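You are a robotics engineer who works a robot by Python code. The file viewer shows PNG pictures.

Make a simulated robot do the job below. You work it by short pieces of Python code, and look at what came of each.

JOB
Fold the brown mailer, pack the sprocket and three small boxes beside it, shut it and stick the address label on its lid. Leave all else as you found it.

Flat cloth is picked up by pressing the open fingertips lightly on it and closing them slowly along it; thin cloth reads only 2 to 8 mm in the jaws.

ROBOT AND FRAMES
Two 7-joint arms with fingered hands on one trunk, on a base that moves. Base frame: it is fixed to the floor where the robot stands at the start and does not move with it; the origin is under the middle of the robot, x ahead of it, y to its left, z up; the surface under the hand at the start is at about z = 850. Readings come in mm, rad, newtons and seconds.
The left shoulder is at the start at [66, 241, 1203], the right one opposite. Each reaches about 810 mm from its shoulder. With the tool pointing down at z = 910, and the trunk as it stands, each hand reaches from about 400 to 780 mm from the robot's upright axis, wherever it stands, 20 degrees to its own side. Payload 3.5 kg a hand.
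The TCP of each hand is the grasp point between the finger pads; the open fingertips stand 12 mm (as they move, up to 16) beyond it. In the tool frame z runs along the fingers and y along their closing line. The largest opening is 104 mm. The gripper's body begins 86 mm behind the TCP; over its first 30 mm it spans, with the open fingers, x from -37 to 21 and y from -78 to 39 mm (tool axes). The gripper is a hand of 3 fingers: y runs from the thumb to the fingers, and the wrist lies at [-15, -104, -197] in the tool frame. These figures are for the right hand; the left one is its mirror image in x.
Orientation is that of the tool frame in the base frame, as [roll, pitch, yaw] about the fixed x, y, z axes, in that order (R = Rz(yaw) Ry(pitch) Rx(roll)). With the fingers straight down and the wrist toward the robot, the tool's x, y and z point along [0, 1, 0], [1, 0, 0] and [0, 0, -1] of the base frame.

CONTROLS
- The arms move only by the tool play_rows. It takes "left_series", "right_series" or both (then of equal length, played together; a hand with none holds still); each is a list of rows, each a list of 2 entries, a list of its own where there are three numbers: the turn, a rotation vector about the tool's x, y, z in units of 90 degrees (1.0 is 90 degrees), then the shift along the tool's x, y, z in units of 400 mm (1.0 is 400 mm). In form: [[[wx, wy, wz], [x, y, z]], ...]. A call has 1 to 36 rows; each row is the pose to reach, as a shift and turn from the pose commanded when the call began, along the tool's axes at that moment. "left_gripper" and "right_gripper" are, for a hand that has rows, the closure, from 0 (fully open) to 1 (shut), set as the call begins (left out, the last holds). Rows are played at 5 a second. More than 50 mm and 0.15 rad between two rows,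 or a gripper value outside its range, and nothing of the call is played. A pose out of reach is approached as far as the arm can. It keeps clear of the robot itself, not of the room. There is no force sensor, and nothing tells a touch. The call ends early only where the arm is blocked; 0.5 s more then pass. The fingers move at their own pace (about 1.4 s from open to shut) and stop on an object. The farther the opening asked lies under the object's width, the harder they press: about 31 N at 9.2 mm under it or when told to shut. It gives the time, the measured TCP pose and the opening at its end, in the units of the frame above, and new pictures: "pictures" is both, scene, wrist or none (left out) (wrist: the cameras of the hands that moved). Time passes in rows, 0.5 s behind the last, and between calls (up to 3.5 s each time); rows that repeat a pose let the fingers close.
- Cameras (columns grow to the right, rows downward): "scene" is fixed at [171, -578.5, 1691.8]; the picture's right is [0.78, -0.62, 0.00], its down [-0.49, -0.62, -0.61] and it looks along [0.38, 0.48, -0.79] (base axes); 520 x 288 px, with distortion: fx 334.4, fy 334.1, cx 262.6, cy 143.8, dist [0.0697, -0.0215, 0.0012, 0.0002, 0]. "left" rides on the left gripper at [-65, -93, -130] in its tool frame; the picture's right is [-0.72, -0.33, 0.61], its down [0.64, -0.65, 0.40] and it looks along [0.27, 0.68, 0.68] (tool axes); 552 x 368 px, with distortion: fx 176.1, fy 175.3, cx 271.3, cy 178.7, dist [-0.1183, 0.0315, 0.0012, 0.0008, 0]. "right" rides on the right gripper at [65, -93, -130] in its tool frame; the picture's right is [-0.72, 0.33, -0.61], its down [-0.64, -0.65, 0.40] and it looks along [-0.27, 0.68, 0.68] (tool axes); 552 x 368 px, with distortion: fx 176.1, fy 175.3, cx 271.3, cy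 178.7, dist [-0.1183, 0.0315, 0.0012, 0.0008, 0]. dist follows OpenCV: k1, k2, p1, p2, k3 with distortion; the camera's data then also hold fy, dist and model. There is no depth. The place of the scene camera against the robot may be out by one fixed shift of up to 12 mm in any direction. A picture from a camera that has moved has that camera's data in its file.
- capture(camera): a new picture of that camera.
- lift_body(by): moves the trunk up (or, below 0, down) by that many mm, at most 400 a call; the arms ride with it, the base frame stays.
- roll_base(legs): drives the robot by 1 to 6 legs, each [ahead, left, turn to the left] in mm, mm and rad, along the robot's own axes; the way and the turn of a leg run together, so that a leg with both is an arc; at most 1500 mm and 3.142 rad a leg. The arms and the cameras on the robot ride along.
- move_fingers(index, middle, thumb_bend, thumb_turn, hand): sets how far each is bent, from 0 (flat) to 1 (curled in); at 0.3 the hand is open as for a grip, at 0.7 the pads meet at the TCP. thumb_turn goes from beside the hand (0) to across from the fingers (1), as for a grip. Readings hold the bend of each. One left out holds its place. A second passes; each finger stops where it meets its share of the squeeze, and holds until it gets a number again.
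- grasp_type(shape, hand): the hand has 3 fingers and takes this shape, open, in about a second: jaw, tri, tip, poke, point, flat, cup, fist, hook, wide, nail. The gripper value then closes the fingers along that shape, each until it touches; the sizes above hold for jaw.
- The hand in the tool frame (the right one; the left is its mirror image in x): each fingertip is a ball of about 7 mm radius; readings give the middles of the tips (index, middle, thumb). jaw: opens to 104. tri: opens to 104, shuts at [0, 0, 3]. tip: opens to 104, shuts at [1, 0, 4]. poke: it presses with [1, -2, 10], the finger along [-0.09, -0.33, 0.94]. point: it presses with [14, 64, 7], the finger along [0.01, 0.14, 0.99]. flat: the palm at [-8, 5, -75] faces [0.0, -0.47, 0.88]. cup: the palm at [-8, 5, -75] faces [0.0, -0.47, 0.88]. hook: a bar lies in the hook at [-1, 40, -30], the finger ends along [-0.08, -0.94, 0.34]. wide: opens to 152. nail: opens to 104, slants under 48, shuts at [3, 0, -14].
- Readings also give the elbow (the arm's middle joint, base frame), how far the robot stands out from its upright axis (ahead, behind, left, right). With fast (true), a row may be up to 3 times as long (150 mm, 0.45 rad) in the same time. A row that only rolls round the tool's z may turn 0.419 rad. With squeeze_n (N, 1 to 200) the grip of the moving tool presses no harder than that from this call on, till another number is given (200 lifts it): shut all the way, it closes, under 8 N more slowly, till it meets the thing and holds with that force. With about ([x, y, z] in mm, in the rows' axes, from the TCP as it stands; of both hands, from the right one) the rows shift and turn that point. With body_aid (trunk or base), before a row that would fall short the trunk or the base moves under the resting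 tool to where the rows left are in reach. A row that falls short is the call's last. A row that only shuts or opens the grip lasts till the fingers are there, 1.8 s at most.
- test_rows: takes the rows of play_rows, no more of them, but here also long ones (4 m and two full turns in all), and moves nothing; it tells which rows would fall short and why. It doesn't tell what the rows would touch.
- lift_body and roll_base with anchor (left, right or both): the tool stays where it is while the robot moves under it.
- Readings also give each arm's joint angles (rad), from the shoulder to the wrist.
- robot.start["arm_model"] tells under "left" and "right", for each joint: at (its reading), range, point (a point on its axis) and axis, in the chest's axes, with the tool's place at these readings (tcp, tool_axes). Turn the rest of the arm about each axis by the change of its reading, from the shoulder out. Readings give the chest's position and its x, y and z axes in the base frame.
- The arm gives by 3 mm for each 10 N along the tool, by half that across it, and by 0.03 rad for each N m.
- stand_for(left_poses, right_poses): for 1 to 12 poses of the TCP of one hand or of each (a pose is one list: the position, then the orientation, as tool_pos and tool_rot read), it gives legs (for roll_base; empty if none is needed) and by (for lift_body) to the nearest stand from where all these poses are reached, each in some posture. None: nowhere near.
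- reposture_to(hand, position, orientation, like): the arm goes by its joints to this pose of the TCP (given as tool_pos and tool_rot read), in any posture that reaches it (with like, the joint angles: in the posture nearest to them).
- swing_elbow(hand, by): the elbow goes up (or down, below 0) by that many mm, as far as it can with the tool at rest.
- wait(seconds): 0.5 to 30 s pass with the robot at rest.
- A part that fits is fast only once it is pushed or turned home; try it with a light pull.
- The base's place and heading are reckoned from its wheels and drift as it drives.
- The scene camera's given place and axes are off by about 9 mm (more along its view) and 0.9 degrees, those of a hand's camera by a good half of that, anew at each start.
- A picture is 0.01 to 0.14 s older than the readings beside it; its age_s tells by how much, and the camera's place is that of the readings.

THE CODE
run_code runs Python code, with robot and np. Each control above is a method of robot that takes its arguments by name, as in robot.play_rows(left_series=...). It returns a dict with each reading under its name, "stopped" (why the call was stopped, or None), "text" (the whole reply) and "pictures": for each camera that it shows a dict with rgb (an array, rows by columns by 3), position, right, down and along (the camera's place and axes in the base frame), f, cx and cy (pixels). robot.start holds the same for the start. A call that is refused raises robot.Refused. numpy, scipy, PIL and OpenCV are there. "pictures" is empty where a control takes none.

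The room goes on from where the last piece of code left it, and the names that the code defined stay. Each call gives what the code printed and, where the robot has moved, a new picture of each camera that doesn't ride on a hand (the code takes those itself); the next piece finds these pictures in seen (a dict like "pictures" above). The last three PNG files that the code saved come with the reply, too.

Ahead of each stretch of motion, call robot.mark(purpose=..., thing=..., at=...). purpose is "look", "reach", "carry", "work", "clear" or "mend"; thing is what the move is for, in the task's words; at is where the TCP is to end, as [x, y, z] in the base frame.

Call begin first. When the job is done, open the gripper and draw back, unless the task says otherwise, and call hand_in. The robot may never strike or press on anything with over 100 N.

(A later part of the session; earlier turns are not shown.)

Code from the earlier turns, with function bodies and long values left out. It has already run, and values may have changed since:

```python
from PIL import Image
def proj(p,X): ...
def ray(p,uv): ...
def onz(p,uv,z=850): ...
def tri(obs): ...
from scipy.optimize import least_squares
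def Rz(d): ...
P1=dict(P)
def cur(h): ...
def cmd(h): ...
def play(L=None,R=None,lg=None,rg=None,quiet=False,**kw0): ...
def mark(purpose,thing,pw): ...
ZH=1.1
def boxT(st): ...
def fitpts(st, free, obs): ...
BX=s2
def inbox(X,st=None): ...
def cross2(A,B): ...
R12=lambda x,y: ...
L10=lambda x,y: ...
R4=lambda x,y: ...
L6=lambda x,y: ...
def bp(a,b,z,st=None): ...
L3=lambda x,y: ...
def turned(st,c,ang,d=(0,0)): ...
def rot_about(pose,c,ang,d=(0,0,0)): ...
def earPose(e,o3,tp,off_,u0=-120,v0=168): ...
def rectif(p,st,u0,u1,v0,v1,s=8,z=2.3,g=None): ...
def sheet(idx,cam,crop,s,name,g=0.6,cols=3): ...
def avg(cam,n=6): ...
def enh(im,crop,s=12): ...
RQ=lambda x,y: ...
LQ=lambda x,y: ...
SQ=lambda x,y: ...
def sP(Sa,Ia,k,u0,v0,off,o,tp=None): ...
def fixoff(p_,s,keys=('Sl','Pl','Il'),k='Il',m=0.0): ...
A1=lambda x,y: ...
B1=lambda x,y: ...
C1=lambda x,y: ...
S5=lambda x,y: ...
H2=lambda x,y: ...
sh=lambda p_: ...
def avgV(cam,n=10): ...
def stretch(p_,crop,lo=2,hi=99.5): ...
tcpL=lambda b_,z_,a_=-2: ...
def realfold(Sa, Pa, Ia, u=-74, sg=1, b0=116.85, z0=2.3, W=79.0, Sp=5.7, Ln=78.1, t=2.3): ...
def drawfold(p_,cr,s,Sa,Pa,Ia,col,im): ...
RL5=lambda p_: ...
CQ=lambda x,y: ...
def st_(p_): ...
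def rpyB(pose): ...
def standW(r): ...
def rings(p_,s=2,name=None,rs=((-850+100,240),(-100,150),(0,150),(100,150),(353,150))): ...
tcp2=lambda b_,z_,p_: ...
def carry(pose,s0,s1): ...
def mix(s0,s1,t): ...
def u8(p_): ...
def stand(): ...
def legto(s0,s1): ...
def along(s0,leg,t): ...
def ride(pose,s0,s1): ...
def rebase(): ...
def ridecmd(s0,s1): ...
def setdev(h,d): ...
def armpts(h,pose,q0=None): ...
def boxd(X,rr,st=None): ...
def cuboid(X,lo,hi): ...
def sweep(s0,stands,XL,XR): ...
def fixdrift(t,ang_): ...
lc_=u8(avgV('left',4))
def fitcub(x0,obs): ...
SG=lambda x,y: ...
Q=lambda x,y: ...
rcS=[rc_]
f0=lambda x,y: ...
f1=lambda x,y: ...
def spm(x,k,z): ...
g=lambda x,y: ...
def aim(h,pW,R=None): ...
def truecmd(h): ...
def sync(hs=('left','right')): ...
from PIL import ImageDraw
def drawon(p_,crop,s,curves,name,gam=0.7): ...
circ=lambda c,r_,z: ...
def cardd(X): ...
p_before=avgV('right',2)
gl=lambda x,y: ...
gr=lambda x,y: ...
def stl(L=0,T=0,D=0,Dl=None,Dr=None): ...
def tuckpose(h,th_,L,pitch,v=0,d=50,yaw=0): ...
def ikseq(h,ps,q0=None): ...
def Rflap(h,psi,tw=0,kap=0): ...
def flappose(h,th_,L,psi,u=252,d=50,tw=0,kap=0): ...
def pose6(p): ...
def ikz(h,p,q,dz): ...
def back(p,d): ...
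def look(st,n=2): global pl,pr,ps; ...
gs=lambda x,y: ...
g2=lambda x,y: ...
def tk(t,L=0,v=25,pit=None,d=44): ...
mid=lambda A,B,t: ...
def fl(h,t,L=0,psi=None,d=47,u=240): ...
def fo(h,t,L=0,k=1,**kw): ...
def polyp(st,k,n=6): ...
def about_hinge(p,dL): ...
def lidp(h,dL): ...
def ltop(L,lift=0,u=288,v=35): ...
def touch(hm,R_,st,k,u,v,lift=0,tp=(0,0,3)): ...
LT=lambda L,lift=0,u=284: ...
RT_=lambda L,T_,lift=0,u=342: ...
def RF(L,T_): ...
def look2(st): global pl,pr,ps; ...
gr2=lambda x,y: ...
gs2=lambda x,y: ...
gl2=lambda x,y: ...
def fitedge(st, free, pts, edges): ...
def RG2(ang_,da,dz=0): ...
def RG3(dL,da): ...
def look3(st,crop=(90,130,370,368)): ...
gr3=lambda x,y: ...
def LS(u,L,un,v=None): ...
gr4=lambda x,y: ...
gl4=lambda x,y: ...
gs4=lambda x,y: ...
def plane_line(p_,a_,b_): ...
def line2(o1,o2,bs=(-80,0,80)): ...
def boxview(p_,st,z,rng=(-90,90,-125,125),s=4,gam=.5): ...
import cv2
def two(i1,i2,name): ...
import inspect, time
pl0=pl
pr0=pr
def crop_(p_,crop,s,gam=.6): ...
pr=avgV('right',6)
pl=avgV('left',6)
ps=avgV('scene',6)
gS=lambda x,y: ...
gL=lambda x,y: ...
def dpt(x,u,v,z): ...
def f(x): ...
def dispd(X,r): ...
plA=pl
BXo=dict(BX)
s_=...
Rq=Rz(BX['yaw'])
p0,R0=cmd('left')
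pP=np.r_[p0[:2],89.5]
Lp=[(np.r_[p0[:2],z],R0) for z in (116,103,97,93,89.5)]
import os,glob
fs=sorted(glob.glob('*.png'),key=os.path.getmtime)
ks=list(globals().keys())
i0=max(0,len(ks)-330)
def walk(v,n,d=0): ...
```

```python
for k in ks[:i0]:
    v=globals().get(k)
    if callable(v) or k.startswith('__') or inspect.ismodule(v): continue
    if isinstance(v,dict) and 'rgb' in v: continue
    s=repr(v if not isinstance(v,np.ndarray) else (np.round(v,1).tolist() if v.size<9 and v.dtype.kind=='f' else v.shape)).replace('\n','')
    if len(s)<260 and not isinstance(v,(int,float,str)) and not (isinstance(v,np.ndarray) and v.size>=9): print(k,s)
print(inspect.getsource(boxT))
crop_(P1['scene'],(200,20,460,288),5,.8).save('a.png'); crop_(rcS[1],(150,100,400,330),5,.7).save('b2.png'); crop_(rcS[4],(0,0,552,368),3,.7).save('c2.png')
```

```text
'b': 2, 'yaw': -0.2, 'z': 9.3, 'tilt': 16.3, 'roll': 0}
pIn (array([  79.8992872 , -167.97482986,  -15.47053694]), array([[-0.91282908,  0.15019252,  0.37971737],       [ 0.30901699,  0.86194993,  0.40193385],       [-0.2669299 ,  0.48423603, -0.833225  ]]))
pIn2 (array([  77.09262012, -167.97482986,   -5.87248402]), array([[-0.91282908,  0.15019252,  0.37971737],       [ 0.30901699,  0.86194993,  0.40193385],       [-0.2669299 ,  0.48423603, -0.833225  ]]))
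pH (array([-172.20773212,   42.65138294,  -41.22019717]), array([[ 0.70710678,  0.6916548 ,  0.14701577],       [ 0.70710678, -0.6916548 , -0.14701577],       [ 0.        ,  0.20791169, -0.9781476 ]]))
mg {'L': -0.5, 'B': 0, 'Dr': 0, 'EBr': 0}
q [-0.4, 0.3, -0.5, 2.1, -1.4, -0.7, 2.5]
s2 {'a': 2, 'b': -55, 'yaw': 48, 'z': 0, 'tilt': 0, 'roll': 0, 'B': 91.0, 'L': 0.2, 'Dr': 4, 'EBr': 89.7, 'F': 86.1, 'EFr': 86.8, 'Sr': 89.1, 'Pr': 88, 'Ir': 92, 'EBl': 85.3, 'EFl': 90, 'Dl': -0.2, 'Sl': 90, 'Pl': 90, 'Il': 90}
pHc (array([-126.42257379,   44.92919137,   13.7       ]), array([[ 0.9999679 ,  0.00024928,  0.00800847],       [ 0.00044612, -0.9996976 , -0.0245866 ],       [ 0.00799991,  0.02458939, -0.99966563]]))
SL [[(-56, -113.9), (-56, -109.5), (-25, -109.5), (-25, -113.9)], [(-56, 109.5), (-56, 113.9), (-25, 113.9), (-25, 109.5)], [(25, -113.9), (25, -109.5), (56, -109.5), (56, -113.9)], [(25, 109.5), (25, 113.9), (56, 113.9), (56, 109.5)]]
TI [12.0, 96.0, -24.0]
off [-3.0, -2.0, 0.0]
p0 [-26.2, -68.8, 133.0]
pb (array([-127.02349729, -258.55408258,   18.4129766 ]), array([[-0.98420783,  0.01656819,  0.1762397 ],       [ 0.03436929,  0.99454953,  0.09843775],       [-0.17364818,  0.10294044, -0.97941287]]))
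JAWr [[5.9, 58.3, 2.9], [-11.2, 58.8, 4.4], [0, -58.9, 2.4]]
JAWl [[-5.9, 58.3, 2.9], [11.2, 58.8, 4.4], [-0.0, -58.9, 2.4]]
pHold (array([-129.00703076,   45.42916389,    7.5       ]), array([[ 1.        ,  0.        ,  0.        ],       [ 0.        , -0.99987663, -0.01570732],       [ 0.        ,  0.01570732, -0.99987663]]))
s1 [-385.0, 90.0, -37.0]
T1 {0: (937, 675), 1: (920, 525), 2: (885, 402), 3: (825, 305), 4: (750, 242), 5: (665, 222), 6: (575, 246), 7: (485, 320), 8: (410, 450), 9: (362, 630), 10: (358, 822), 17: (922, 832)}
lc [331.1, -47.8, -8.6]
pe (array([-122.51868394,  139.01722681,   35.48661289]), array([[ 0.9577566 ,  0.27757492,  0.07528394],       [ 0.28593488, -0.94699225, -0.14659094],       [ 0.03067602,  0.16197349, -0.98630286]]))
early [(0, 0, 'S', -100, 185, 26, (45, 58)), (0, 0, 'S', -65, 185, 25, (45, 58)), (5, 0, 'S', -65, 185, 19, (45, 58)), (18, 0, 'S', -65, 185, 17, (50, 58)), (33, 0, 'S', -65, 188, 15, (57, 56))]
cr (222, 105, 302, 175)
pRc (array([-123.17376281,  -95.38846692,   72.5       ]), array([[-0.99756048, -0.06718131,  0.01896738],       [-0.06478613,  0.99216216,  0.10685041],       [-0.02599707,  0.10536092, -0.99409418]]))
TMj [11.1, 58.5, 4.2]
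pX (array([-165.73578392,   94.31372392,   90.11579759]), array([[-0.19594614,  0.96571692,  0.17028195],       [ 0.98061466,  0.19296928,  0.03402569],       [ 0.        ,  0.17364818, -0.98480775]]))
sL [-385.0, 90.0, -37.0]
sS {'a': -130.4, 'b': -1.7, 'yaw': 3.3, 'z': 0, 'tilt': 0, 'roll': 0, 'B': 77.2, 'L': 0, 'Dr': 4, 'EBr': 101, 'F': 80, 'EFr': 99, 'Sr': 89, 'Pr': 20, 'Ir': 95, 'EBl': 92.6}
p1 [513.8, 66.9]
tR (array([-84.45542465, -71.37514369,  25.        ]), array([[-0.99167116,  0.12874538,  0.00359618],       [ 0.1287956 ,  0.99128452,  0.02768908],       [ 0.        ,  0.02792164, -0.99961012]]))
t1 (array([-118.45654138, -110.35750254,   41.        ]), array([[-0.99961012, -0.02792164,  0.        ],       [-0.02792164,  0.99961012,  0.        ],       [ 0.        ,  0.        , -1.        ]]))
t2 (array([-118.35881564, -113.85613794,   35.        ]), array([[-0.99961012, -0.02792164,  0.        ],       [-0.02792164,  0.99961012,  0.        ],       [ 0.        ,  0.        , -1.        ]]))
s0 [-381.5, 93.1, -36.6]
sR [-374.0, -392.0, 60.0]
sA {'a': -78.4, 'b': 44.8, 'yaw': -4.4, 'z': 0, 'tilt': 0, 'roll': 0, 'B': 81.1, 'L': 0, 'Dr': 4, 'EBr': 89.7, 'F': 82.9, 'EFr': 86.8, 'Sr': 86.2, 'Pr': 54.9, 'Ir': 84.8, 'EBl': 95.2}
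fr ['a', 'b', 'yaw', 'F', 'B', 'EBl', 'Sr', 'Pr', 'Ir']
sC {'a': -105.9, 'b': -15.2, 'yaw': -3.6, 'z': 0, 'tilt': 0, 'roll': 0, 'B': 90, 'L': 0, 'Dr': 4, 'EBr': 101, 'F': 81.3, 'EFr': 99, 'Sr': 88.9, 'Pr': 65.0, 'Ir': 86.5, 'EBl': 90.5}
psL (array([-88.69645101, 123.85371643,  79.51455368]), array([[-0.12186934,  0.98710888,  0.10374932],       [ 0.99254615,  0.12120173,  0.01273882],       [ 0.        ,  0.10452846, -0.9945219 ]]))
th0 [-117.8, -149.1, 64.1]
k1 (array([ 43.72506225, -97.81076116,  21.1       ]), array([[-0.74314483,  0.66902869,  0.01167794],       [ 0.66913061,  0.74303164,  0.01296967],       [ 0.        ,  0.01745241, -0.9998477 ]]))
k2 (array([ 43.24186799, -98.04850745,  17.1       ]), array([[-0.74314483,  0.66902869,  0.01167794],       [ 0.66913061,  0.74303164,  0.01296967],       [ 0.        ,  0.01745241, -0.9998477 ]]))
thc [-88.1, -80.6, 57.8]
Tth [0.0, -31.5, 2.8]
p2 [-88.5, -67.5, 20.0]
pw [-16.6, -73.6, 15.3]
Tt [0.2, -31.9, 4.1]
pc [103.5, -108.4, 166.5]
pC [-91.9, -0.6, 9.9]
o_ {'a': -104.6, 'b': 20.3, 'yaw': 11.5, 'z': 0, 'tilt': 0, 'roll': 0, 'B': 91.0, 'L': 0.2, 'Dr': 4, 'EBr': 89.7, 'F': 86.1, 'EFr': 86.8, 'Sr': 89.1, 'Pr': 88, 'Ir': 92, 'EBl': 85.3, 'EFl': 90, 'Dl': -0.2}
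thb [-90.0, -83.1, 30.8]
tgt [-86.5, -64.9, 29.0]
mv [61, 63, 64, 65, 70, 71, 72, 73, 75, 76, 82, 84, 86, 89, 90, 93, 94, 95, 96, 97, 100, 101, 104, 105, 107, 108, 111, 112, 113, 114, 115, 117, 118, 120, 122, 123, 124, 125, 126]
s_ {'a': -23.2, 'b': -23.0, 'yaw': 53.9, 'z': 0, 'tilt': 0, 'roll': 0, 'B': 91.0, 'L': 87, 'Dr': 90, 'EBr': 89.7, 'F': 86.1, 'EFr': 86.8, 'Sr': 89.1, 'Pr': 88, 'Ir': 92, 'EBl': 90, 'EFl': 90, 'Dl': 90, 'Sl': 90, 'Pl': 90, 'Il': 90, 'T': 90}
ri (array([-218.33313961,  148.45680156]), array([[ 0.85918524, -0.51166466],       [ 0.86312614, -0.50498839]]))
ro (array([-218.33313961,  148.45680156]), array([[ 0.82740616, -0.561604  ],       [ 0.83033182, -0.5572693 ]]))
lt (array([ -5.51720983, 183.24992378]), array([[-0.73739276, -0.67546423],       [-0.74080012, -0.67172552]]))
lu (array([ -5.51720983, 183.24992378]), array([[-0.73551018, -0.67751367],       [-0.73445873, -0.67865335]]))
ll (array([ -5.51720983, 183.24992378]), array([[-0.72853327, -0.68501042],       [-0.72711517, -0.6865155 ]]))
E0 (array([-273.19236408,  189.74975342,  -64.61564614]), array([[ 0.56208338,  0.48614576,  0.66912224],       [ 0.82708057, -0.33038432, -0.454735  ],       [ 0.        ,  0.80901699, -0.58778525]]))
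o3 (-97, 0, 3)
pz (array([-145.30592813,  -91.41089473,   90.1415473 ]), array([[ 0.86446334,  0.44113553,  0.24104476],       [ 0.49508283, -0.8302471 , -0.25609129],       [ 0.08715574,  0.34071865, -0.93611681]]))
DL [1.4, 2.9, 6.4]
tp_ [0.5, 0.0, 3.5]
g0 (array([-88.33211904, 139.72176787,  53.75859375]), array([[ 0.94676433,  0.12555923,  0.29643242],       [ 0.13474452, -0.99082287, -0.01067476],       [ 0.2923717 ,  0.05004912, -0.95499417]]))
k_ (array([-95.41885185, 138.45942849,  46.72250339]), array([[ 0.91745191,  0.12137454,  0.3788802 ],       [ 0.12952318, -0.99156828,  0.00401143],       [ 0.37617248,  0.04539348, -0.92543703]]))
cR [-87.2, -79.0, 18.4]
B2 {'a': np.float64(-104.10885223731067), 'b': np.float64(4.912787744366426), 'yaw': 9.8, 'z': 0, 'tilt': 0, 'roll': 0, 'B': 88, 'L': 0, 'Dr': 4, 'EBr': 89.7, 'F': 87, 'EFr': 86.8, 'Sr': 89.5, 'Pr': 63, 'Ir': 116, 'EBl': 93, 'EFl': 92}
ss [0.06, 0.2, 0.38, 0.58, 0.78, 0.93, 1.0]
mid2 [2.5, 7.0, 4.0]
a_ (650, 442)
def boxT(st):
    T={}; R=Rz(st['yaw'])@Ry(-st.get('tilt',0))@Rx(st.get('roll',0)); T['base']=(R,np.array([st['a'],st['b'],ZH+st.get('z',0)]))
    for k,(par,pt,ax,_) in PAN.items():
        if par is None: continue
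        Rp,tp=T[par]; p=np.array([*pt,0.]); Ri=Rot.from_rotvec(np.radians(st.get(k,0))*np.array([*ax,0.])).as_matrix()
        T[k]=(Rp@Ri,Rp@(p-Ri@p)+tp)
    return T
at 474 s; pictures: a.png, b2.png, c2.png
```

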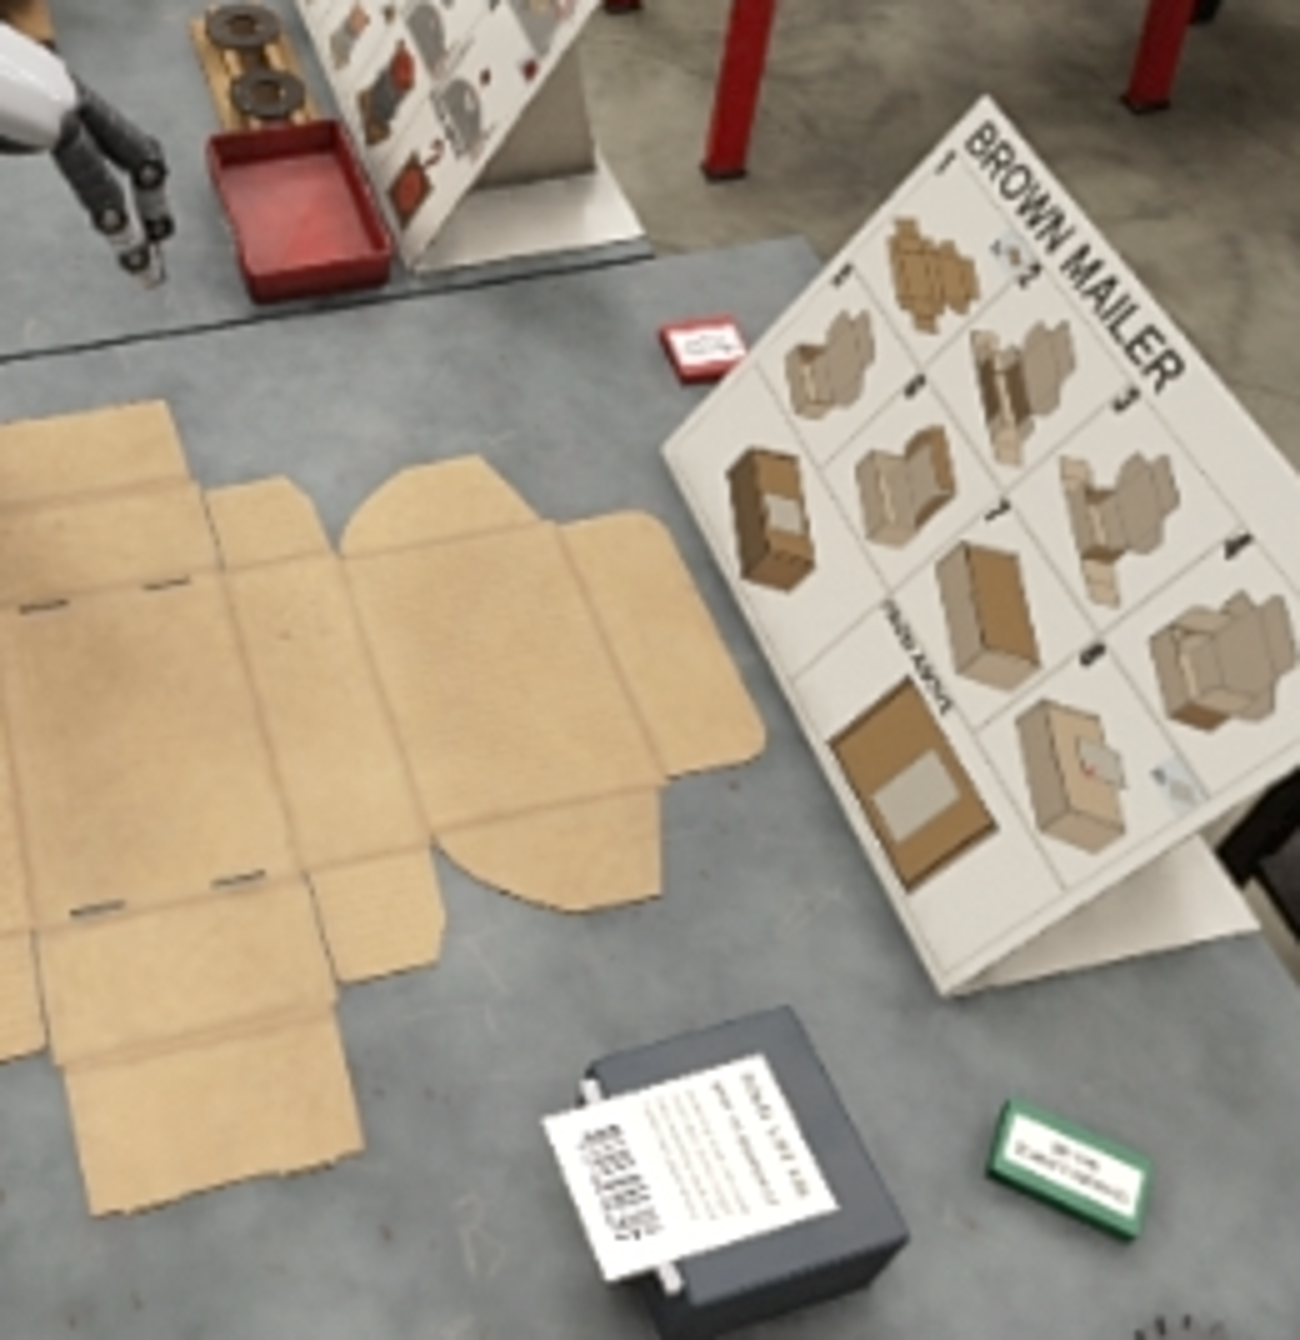

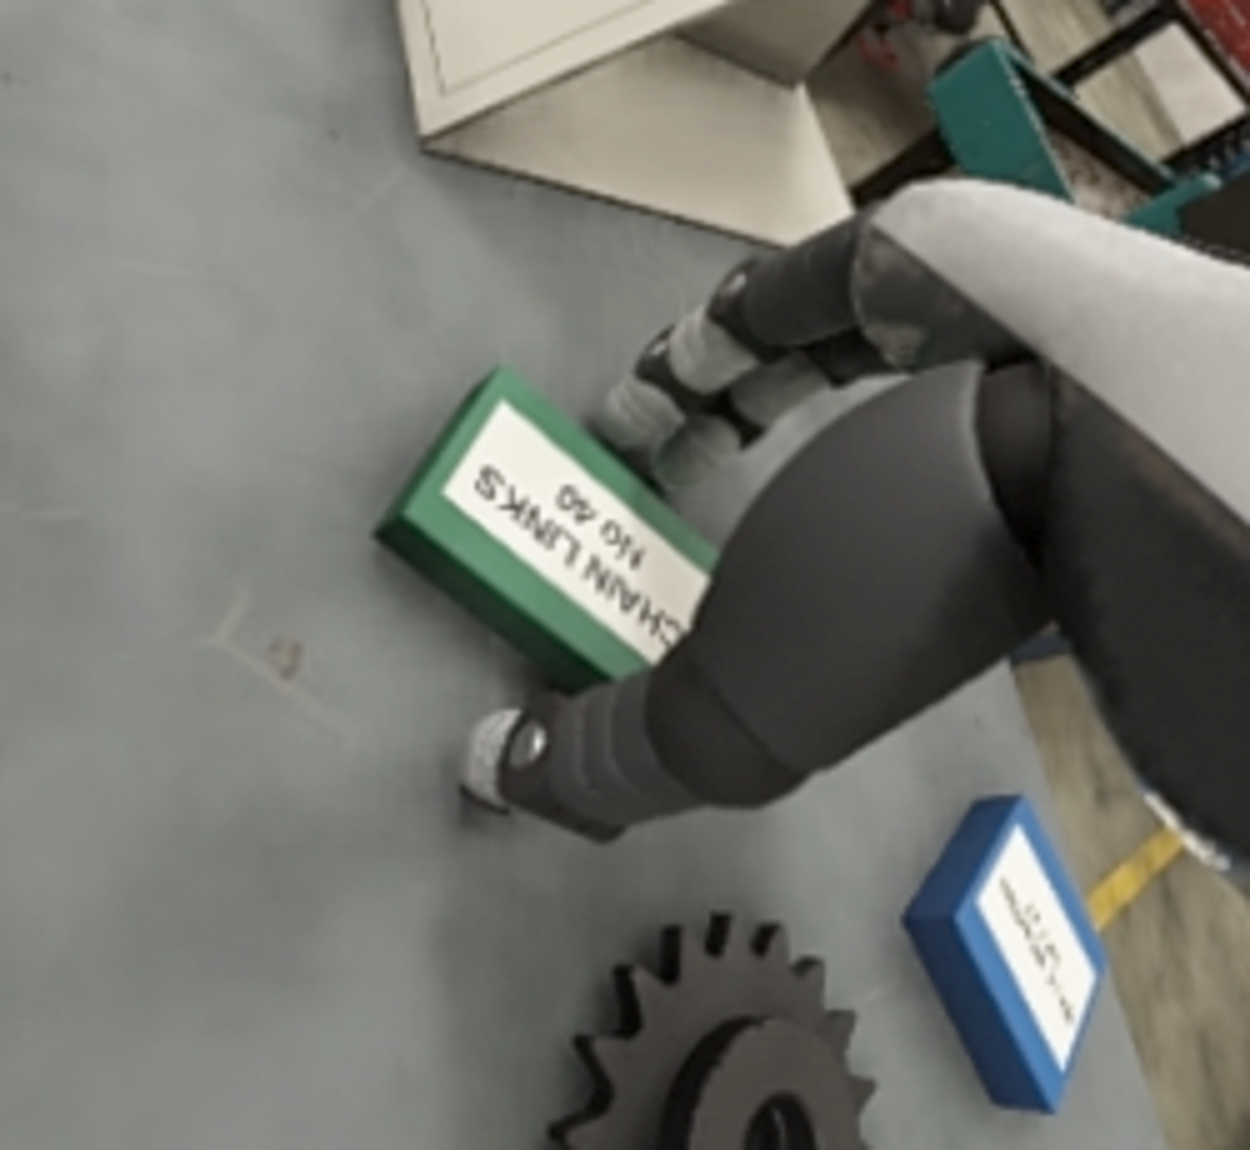

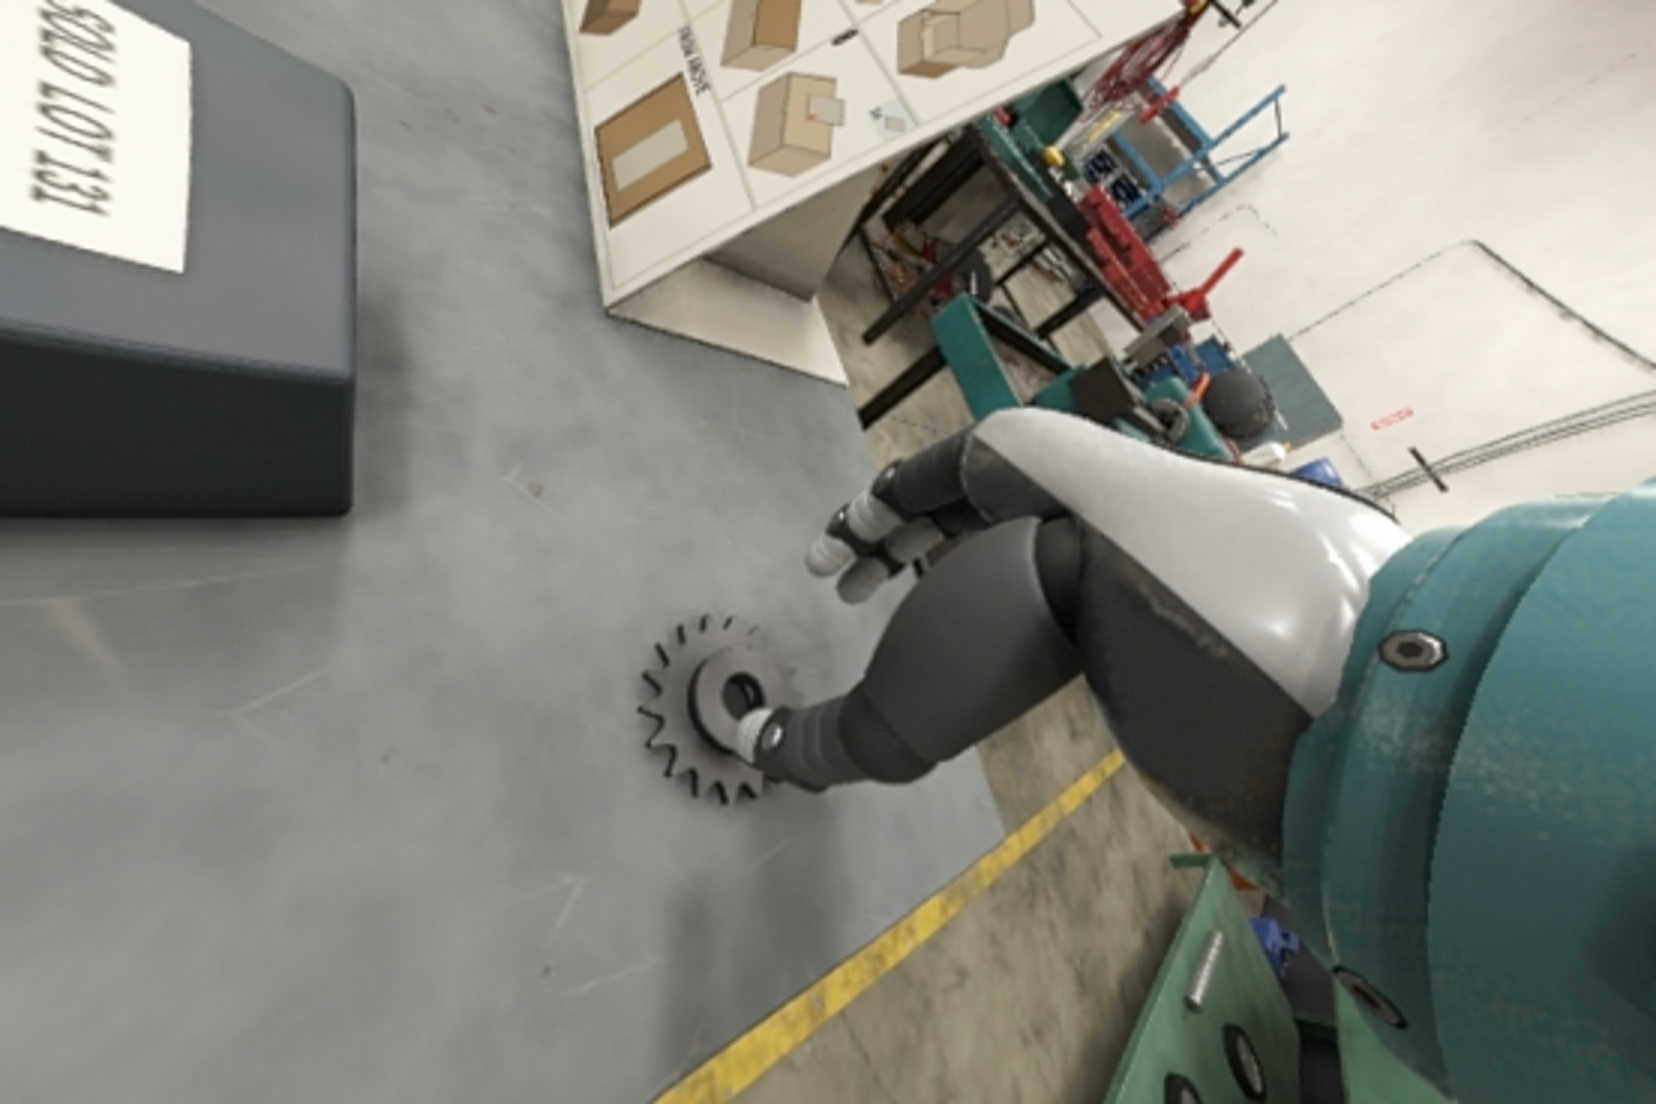

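```python
crop_(rcS[0],(180,130,380,320),7,.7).save('a.png'); crop_(p_before,(180,130,380,320),7,.6).save('b2.png'); crop_(lc_,(130,60,470,360),4.5,.6).save('c2.png')
print(ZH); print([ (k,globals()[k]) for k in ks if k.lower().startswith(('gr','gn','red','spk','hub')) and not callable(globals()[k])])
```

```text
1.1
[('red0', array([464., 235.,  12.])), ('SPK', array([ 376.63738776, -344.65477901,    0.        ]))]
at 474 s; pictures: a.png, b2.png, c2.png
```

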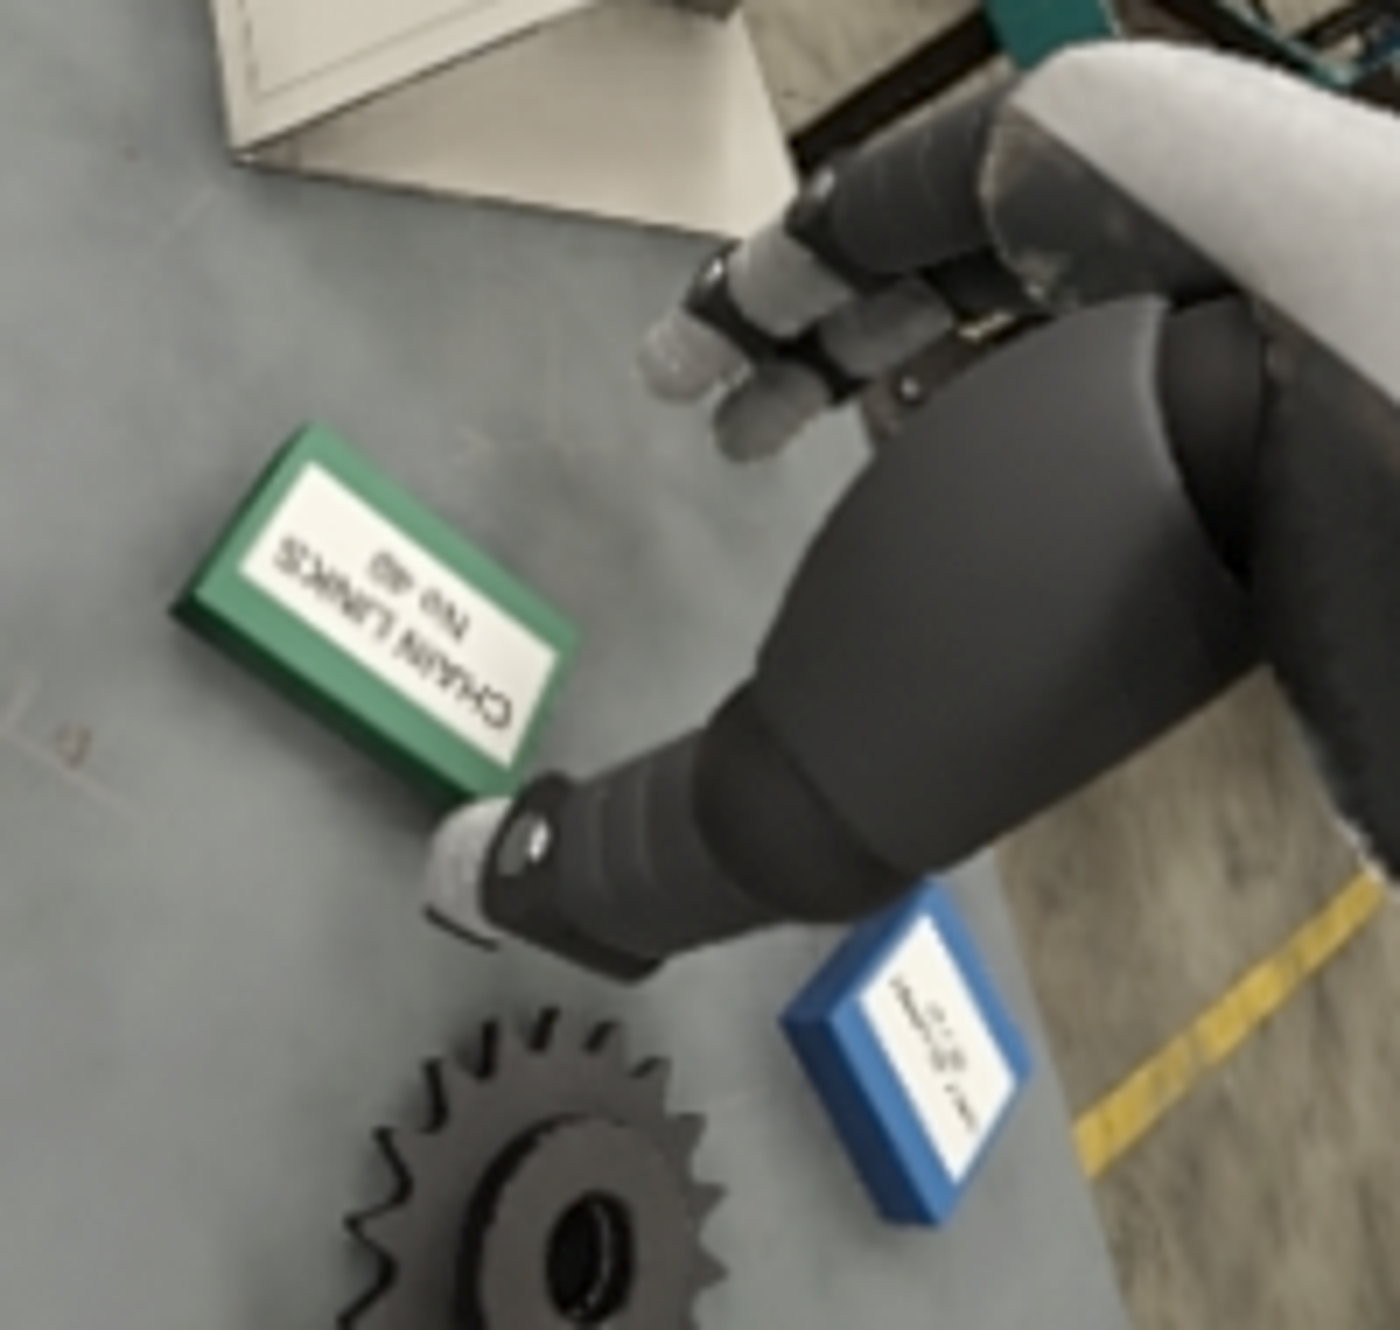

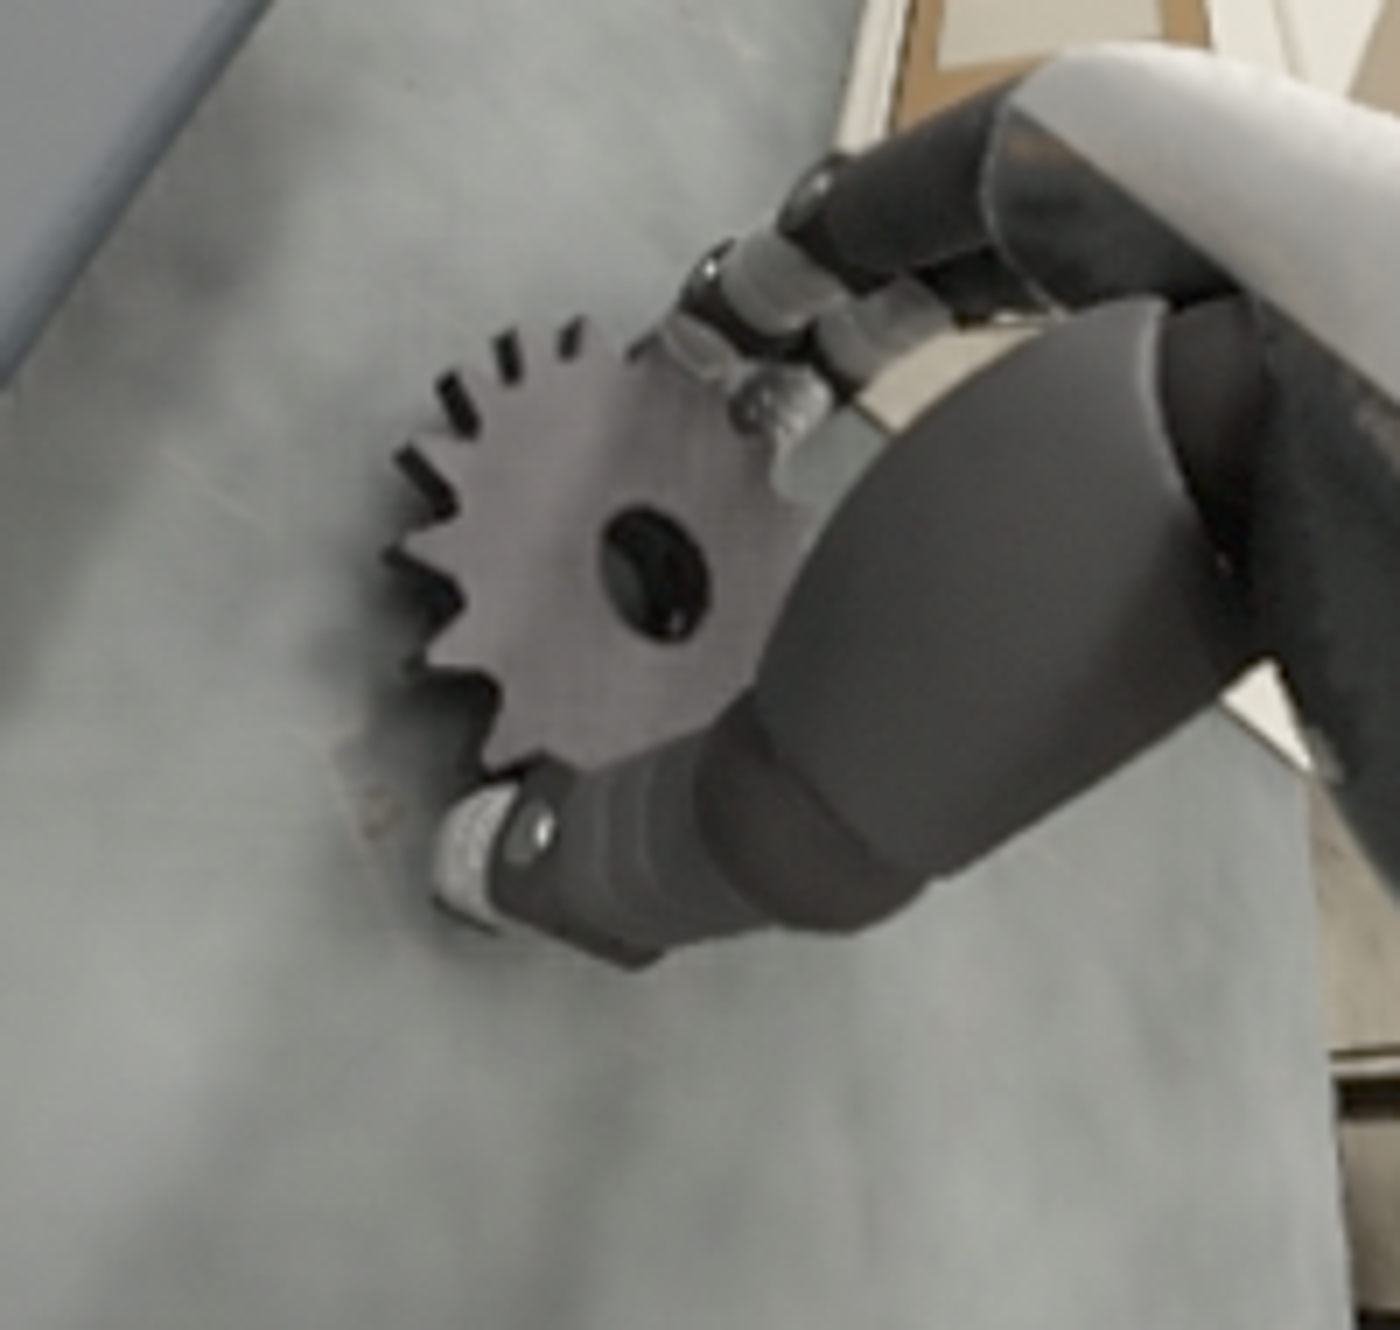

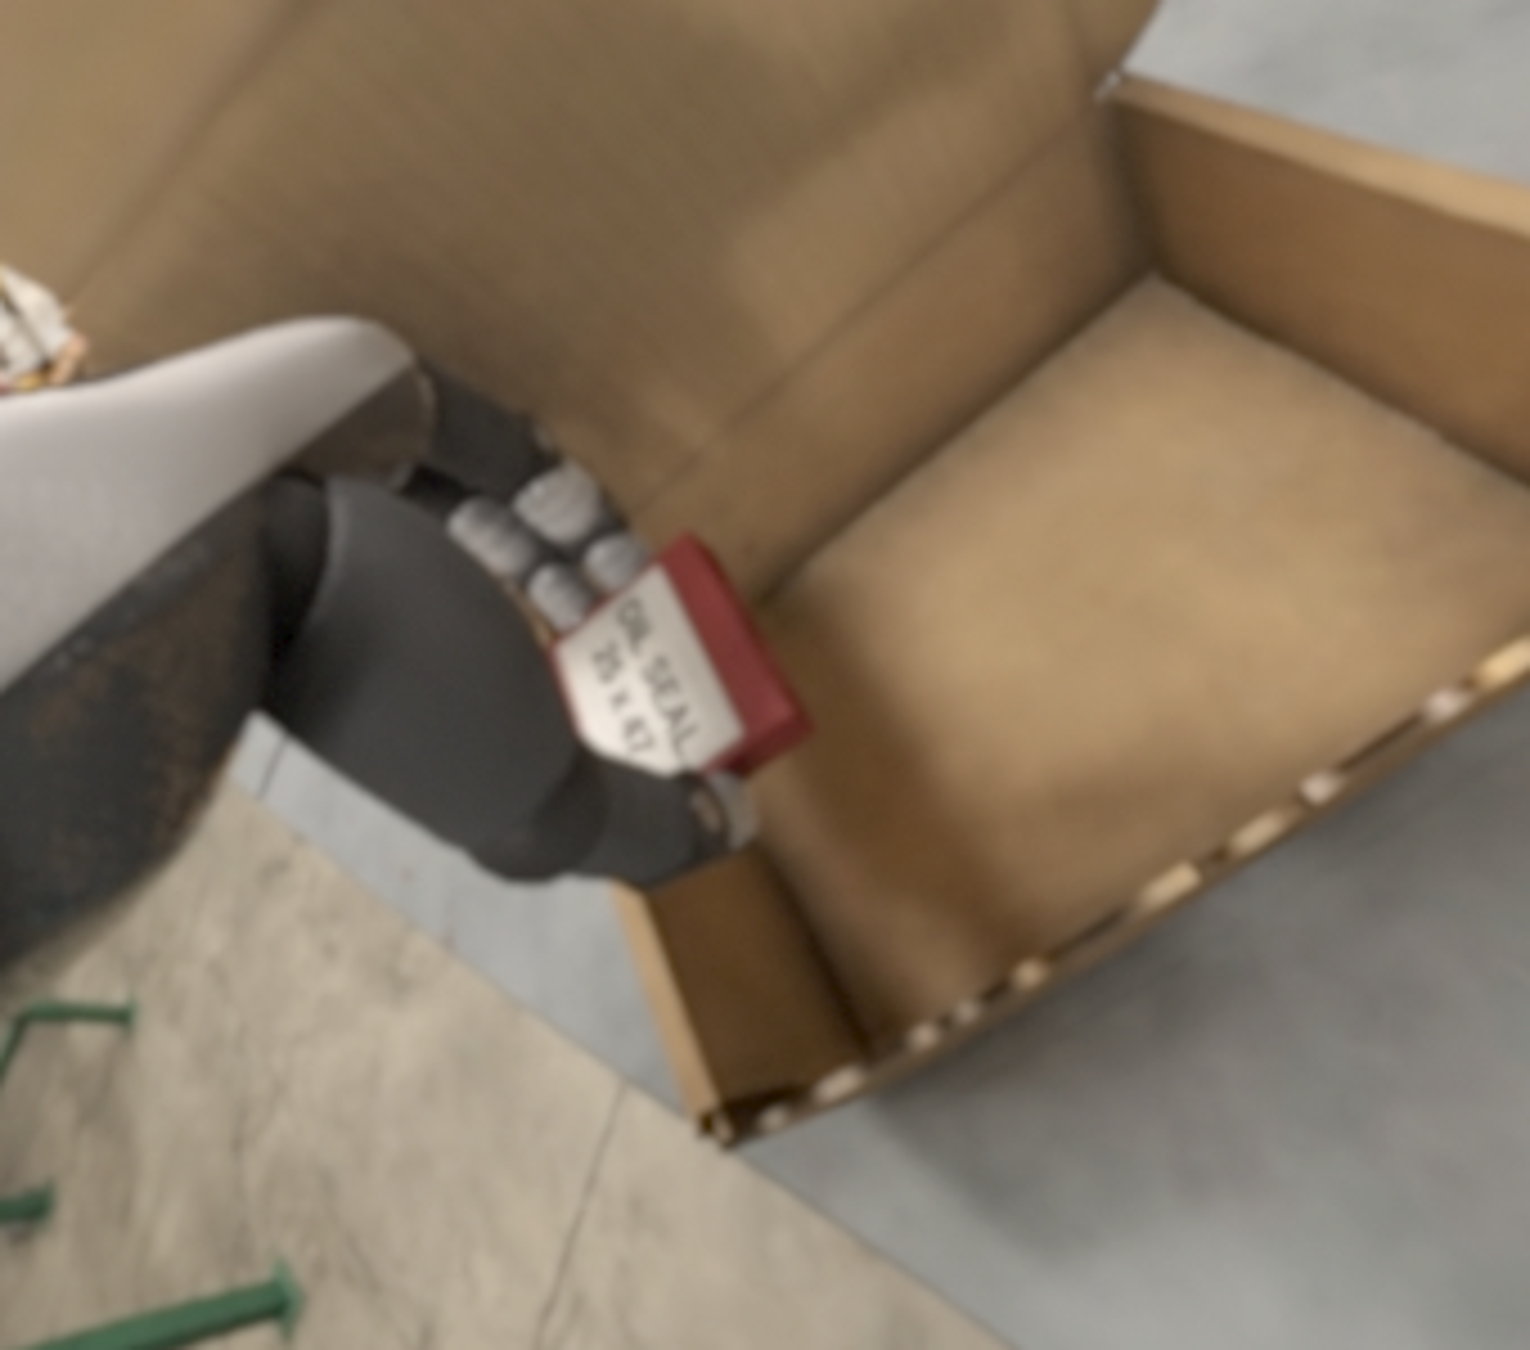

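```python
gA=lambda x,y:(180+x/7-.5,130+y/7-.5); gB=lambda x,y:(150+x/5-.5,100+y/5-.5); gC=lambda x,y:(130+x/4.5-.5,60+y/4.5-.5)
def bx_(x,su,sv,t): return Rz(x[2])@np.array([su*x[3]/2,sv*x[4]/2,0])+[x[0],x[1],t*x[5]]
G0=onz(rcS[0],[gA(322,423),gA(580,635),gA(198,592)],14); print(G0.round(1),np.linalg.norm(G0[0]-G0[1]),np.linalg.norm(G0[0]-G0[2]))
yw=np.degrees(np.arctan2(*(G0[0]-G0[1])[1::-1]))
ob=[(rcS[0],(1,-1,1),gA(322,423)),(rcS[0],(-1,-1,1),gA(580,635)),(rcS[0],(1,1,1),gA(198,592)),(rcS[0],(1,1,0),gA(170,610)),(rcS[1],(1,-1,1),gB(513,370)),(rcS[1],(1,1,1),gB(403,517)),(rcS[1],(1,1,0),gB(375,533))]
so=least_squares(lambda x:np.concatenate([proj(c,bx_(x,*k))[0]-px for c,k,px in ob]),[*((G0[1]+G0[2])/2)[:2],yw,75,40,14]); print('green',so.x.round(1),so.fun.round(1))
# sprocket disc thickness and height
for z in (12,15,18,21):
    X=onz(p_before,[gA(403,545),gA(430,660),gA(487,768),gA(412,443),gA(657,575)],z); r=ray(p_before,[gA(385,555)])[0]; o=p_before['position']; t=((X[0]-o)[:2]@r[:2])/(r[:2]@r[:2]); print(z,np.linalg.norm(X[:4]-X[4],axis=1).round(1),'tooth bottom z',(o+r*t)[2].round(1))
print('hole hub-up',tri([(rcS[0],gA(590,1257)),(rcS[4],(742/3-.5,692/3-.5))]))
print('tooth',onz(rcS[0],[gA(360,1226)],5.5),onz(rcS[0],[gA(345,1221)],0))
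for z in (100,104,108,112):
    X=onz(lc_,[gC(686,535),gC(790,705)],z); r=ray(lc_,[gC(812,732)])[0]; o=lc_['position']; t=((X[1]-o)[:2]@r[:2])/(r[:2]@r[:2]); print('red',z,np.linalg.norm(X[0]-X[1]).round(1),(z-(o+r*t)[2]).round(1))
crop_(lc_,(235,165,325,245),14,.6).save('a.png')
```

```text
[[ 405.1 -336.8   14. ]
 [ 454.8 -382.3   14. ]
 [ 376.9 -366.7   14. ]] 67.35601849820662 41.028823608770246
green [ 417.  -373.9  136.3   68.1   42.1   11.9] [ 0.3 -0.6 -0.2  0.2 -0.1 -0.5  0.2 -0.7 -0.4  0.2  0.1  0.2 -0.1  0.9]
12 [40.7 40.2 40.7 41.4] tooth bottom z 7.4
15 [39.8 39.3 39.7 40.5] tooth bottom z 10.5
18 [38.9 38.3 38.8 39.5] tooth bottom z 13.6
21 [37.9 37.4 37.8 38.5] tooth bottom z 16.7
hole hub-up (array([ 420.41178825, -483.26083126,   22.84434836]), [0.36690965540622483, 0.36690965540616466])
tooth [[ 390.67283697 -468.81520229    5.5       ]] [[ 390.95146652 -468.784835      0.        ]]
red 100 54.6 12.8
red 104 53.1 12.4
red 108 51.5 12.1
red 112 49.9 11.7
at 474 s; pictures: a.png
```

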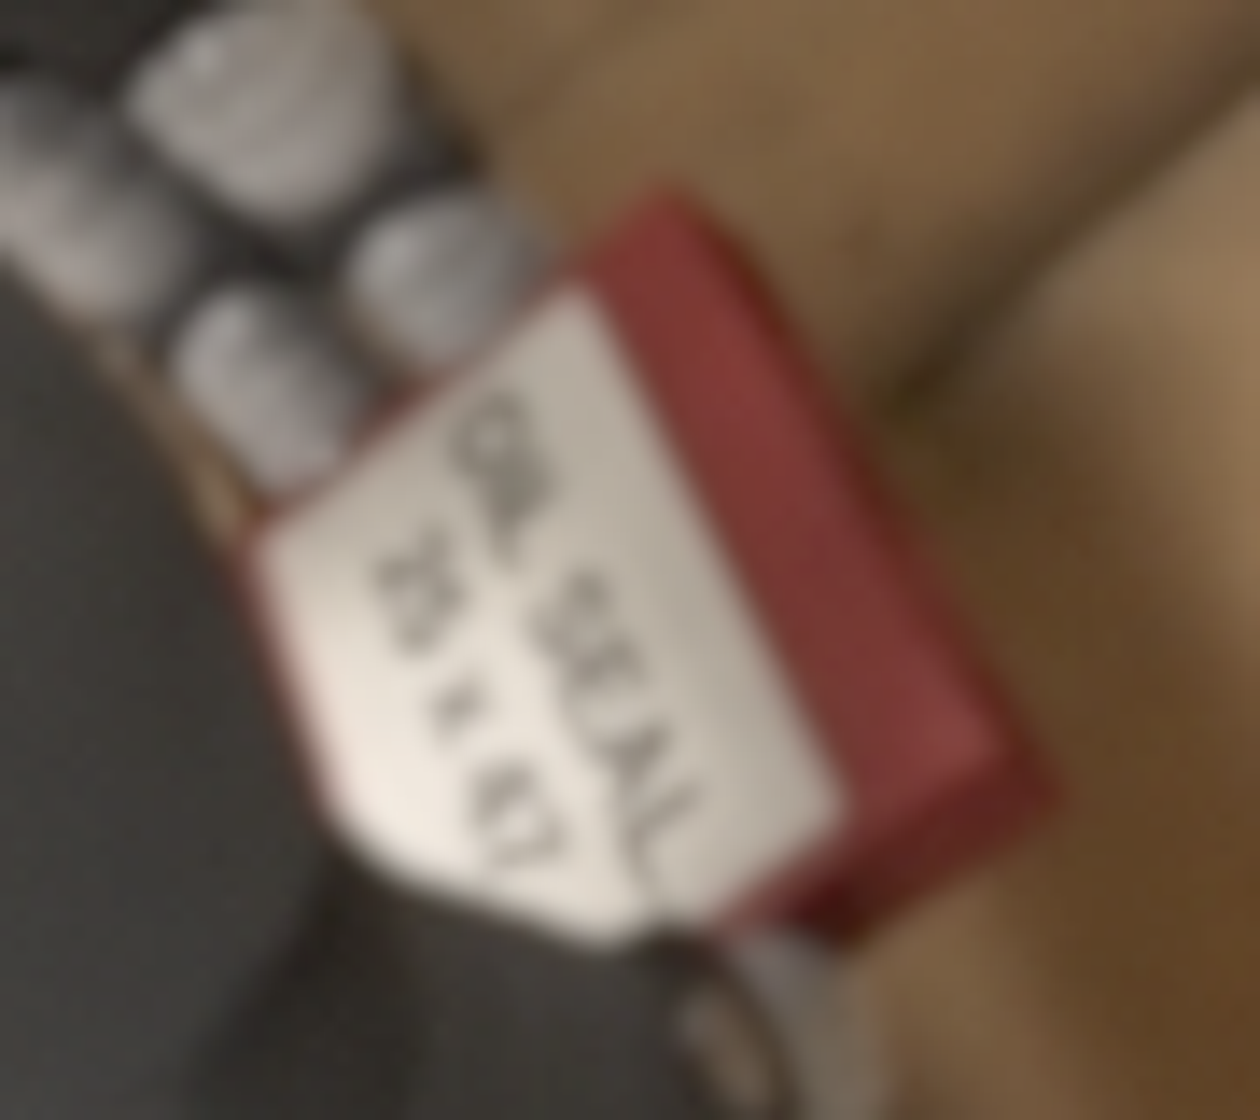

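```python
plP=avgV('left',8); prP=avgV('right',8); psP=avgV('scene',8)
def faceview(p_,st,a,rng=(-125,125,55,105),s=6,gam=.55):
    b0,b1,z0,z1=rng; Z,B_=np.meshgrid(np.arange(z1,z0,-1/s),np.arange(b1,b0,-1/s),indexing='ij')
    X=np.c_[a+0*Z.ravel(),B_.ravel(),Z.ravel()]@Rz(st['yaw']).T+[st['a'],st['b'],0]; uv=proj(p_,X).astype(np.float32).reshape(*Z.shape,2)
    im=cv2.remap(np.asarray(p_['rgb'],np.float32),uv[...,0],uv[...,1],cv2.INTER_CUBIC); return np.clip(255*(np.clip(im,0,255)/255)**gam,0,255).astype(np.uint8)
ims=[faceview(pl0,BXo,-73),faceview(plA,BXo,-73),faceview(plP,BX,-73),faceview(prP,BX,-73),faceview(pr0,BXo,-73)]
I=Image.fromarray(np.vstack(ims)); d=ImageDraw.Draw(I)
for i in range(5):
    for z in (80,90): d.line([(0,i*300+(105-z)*6),(1500,i*300+(105-z)*6)],fill='cyan')
I.save('a.png')
```

```text
at 474 s; pictures: a.png
```

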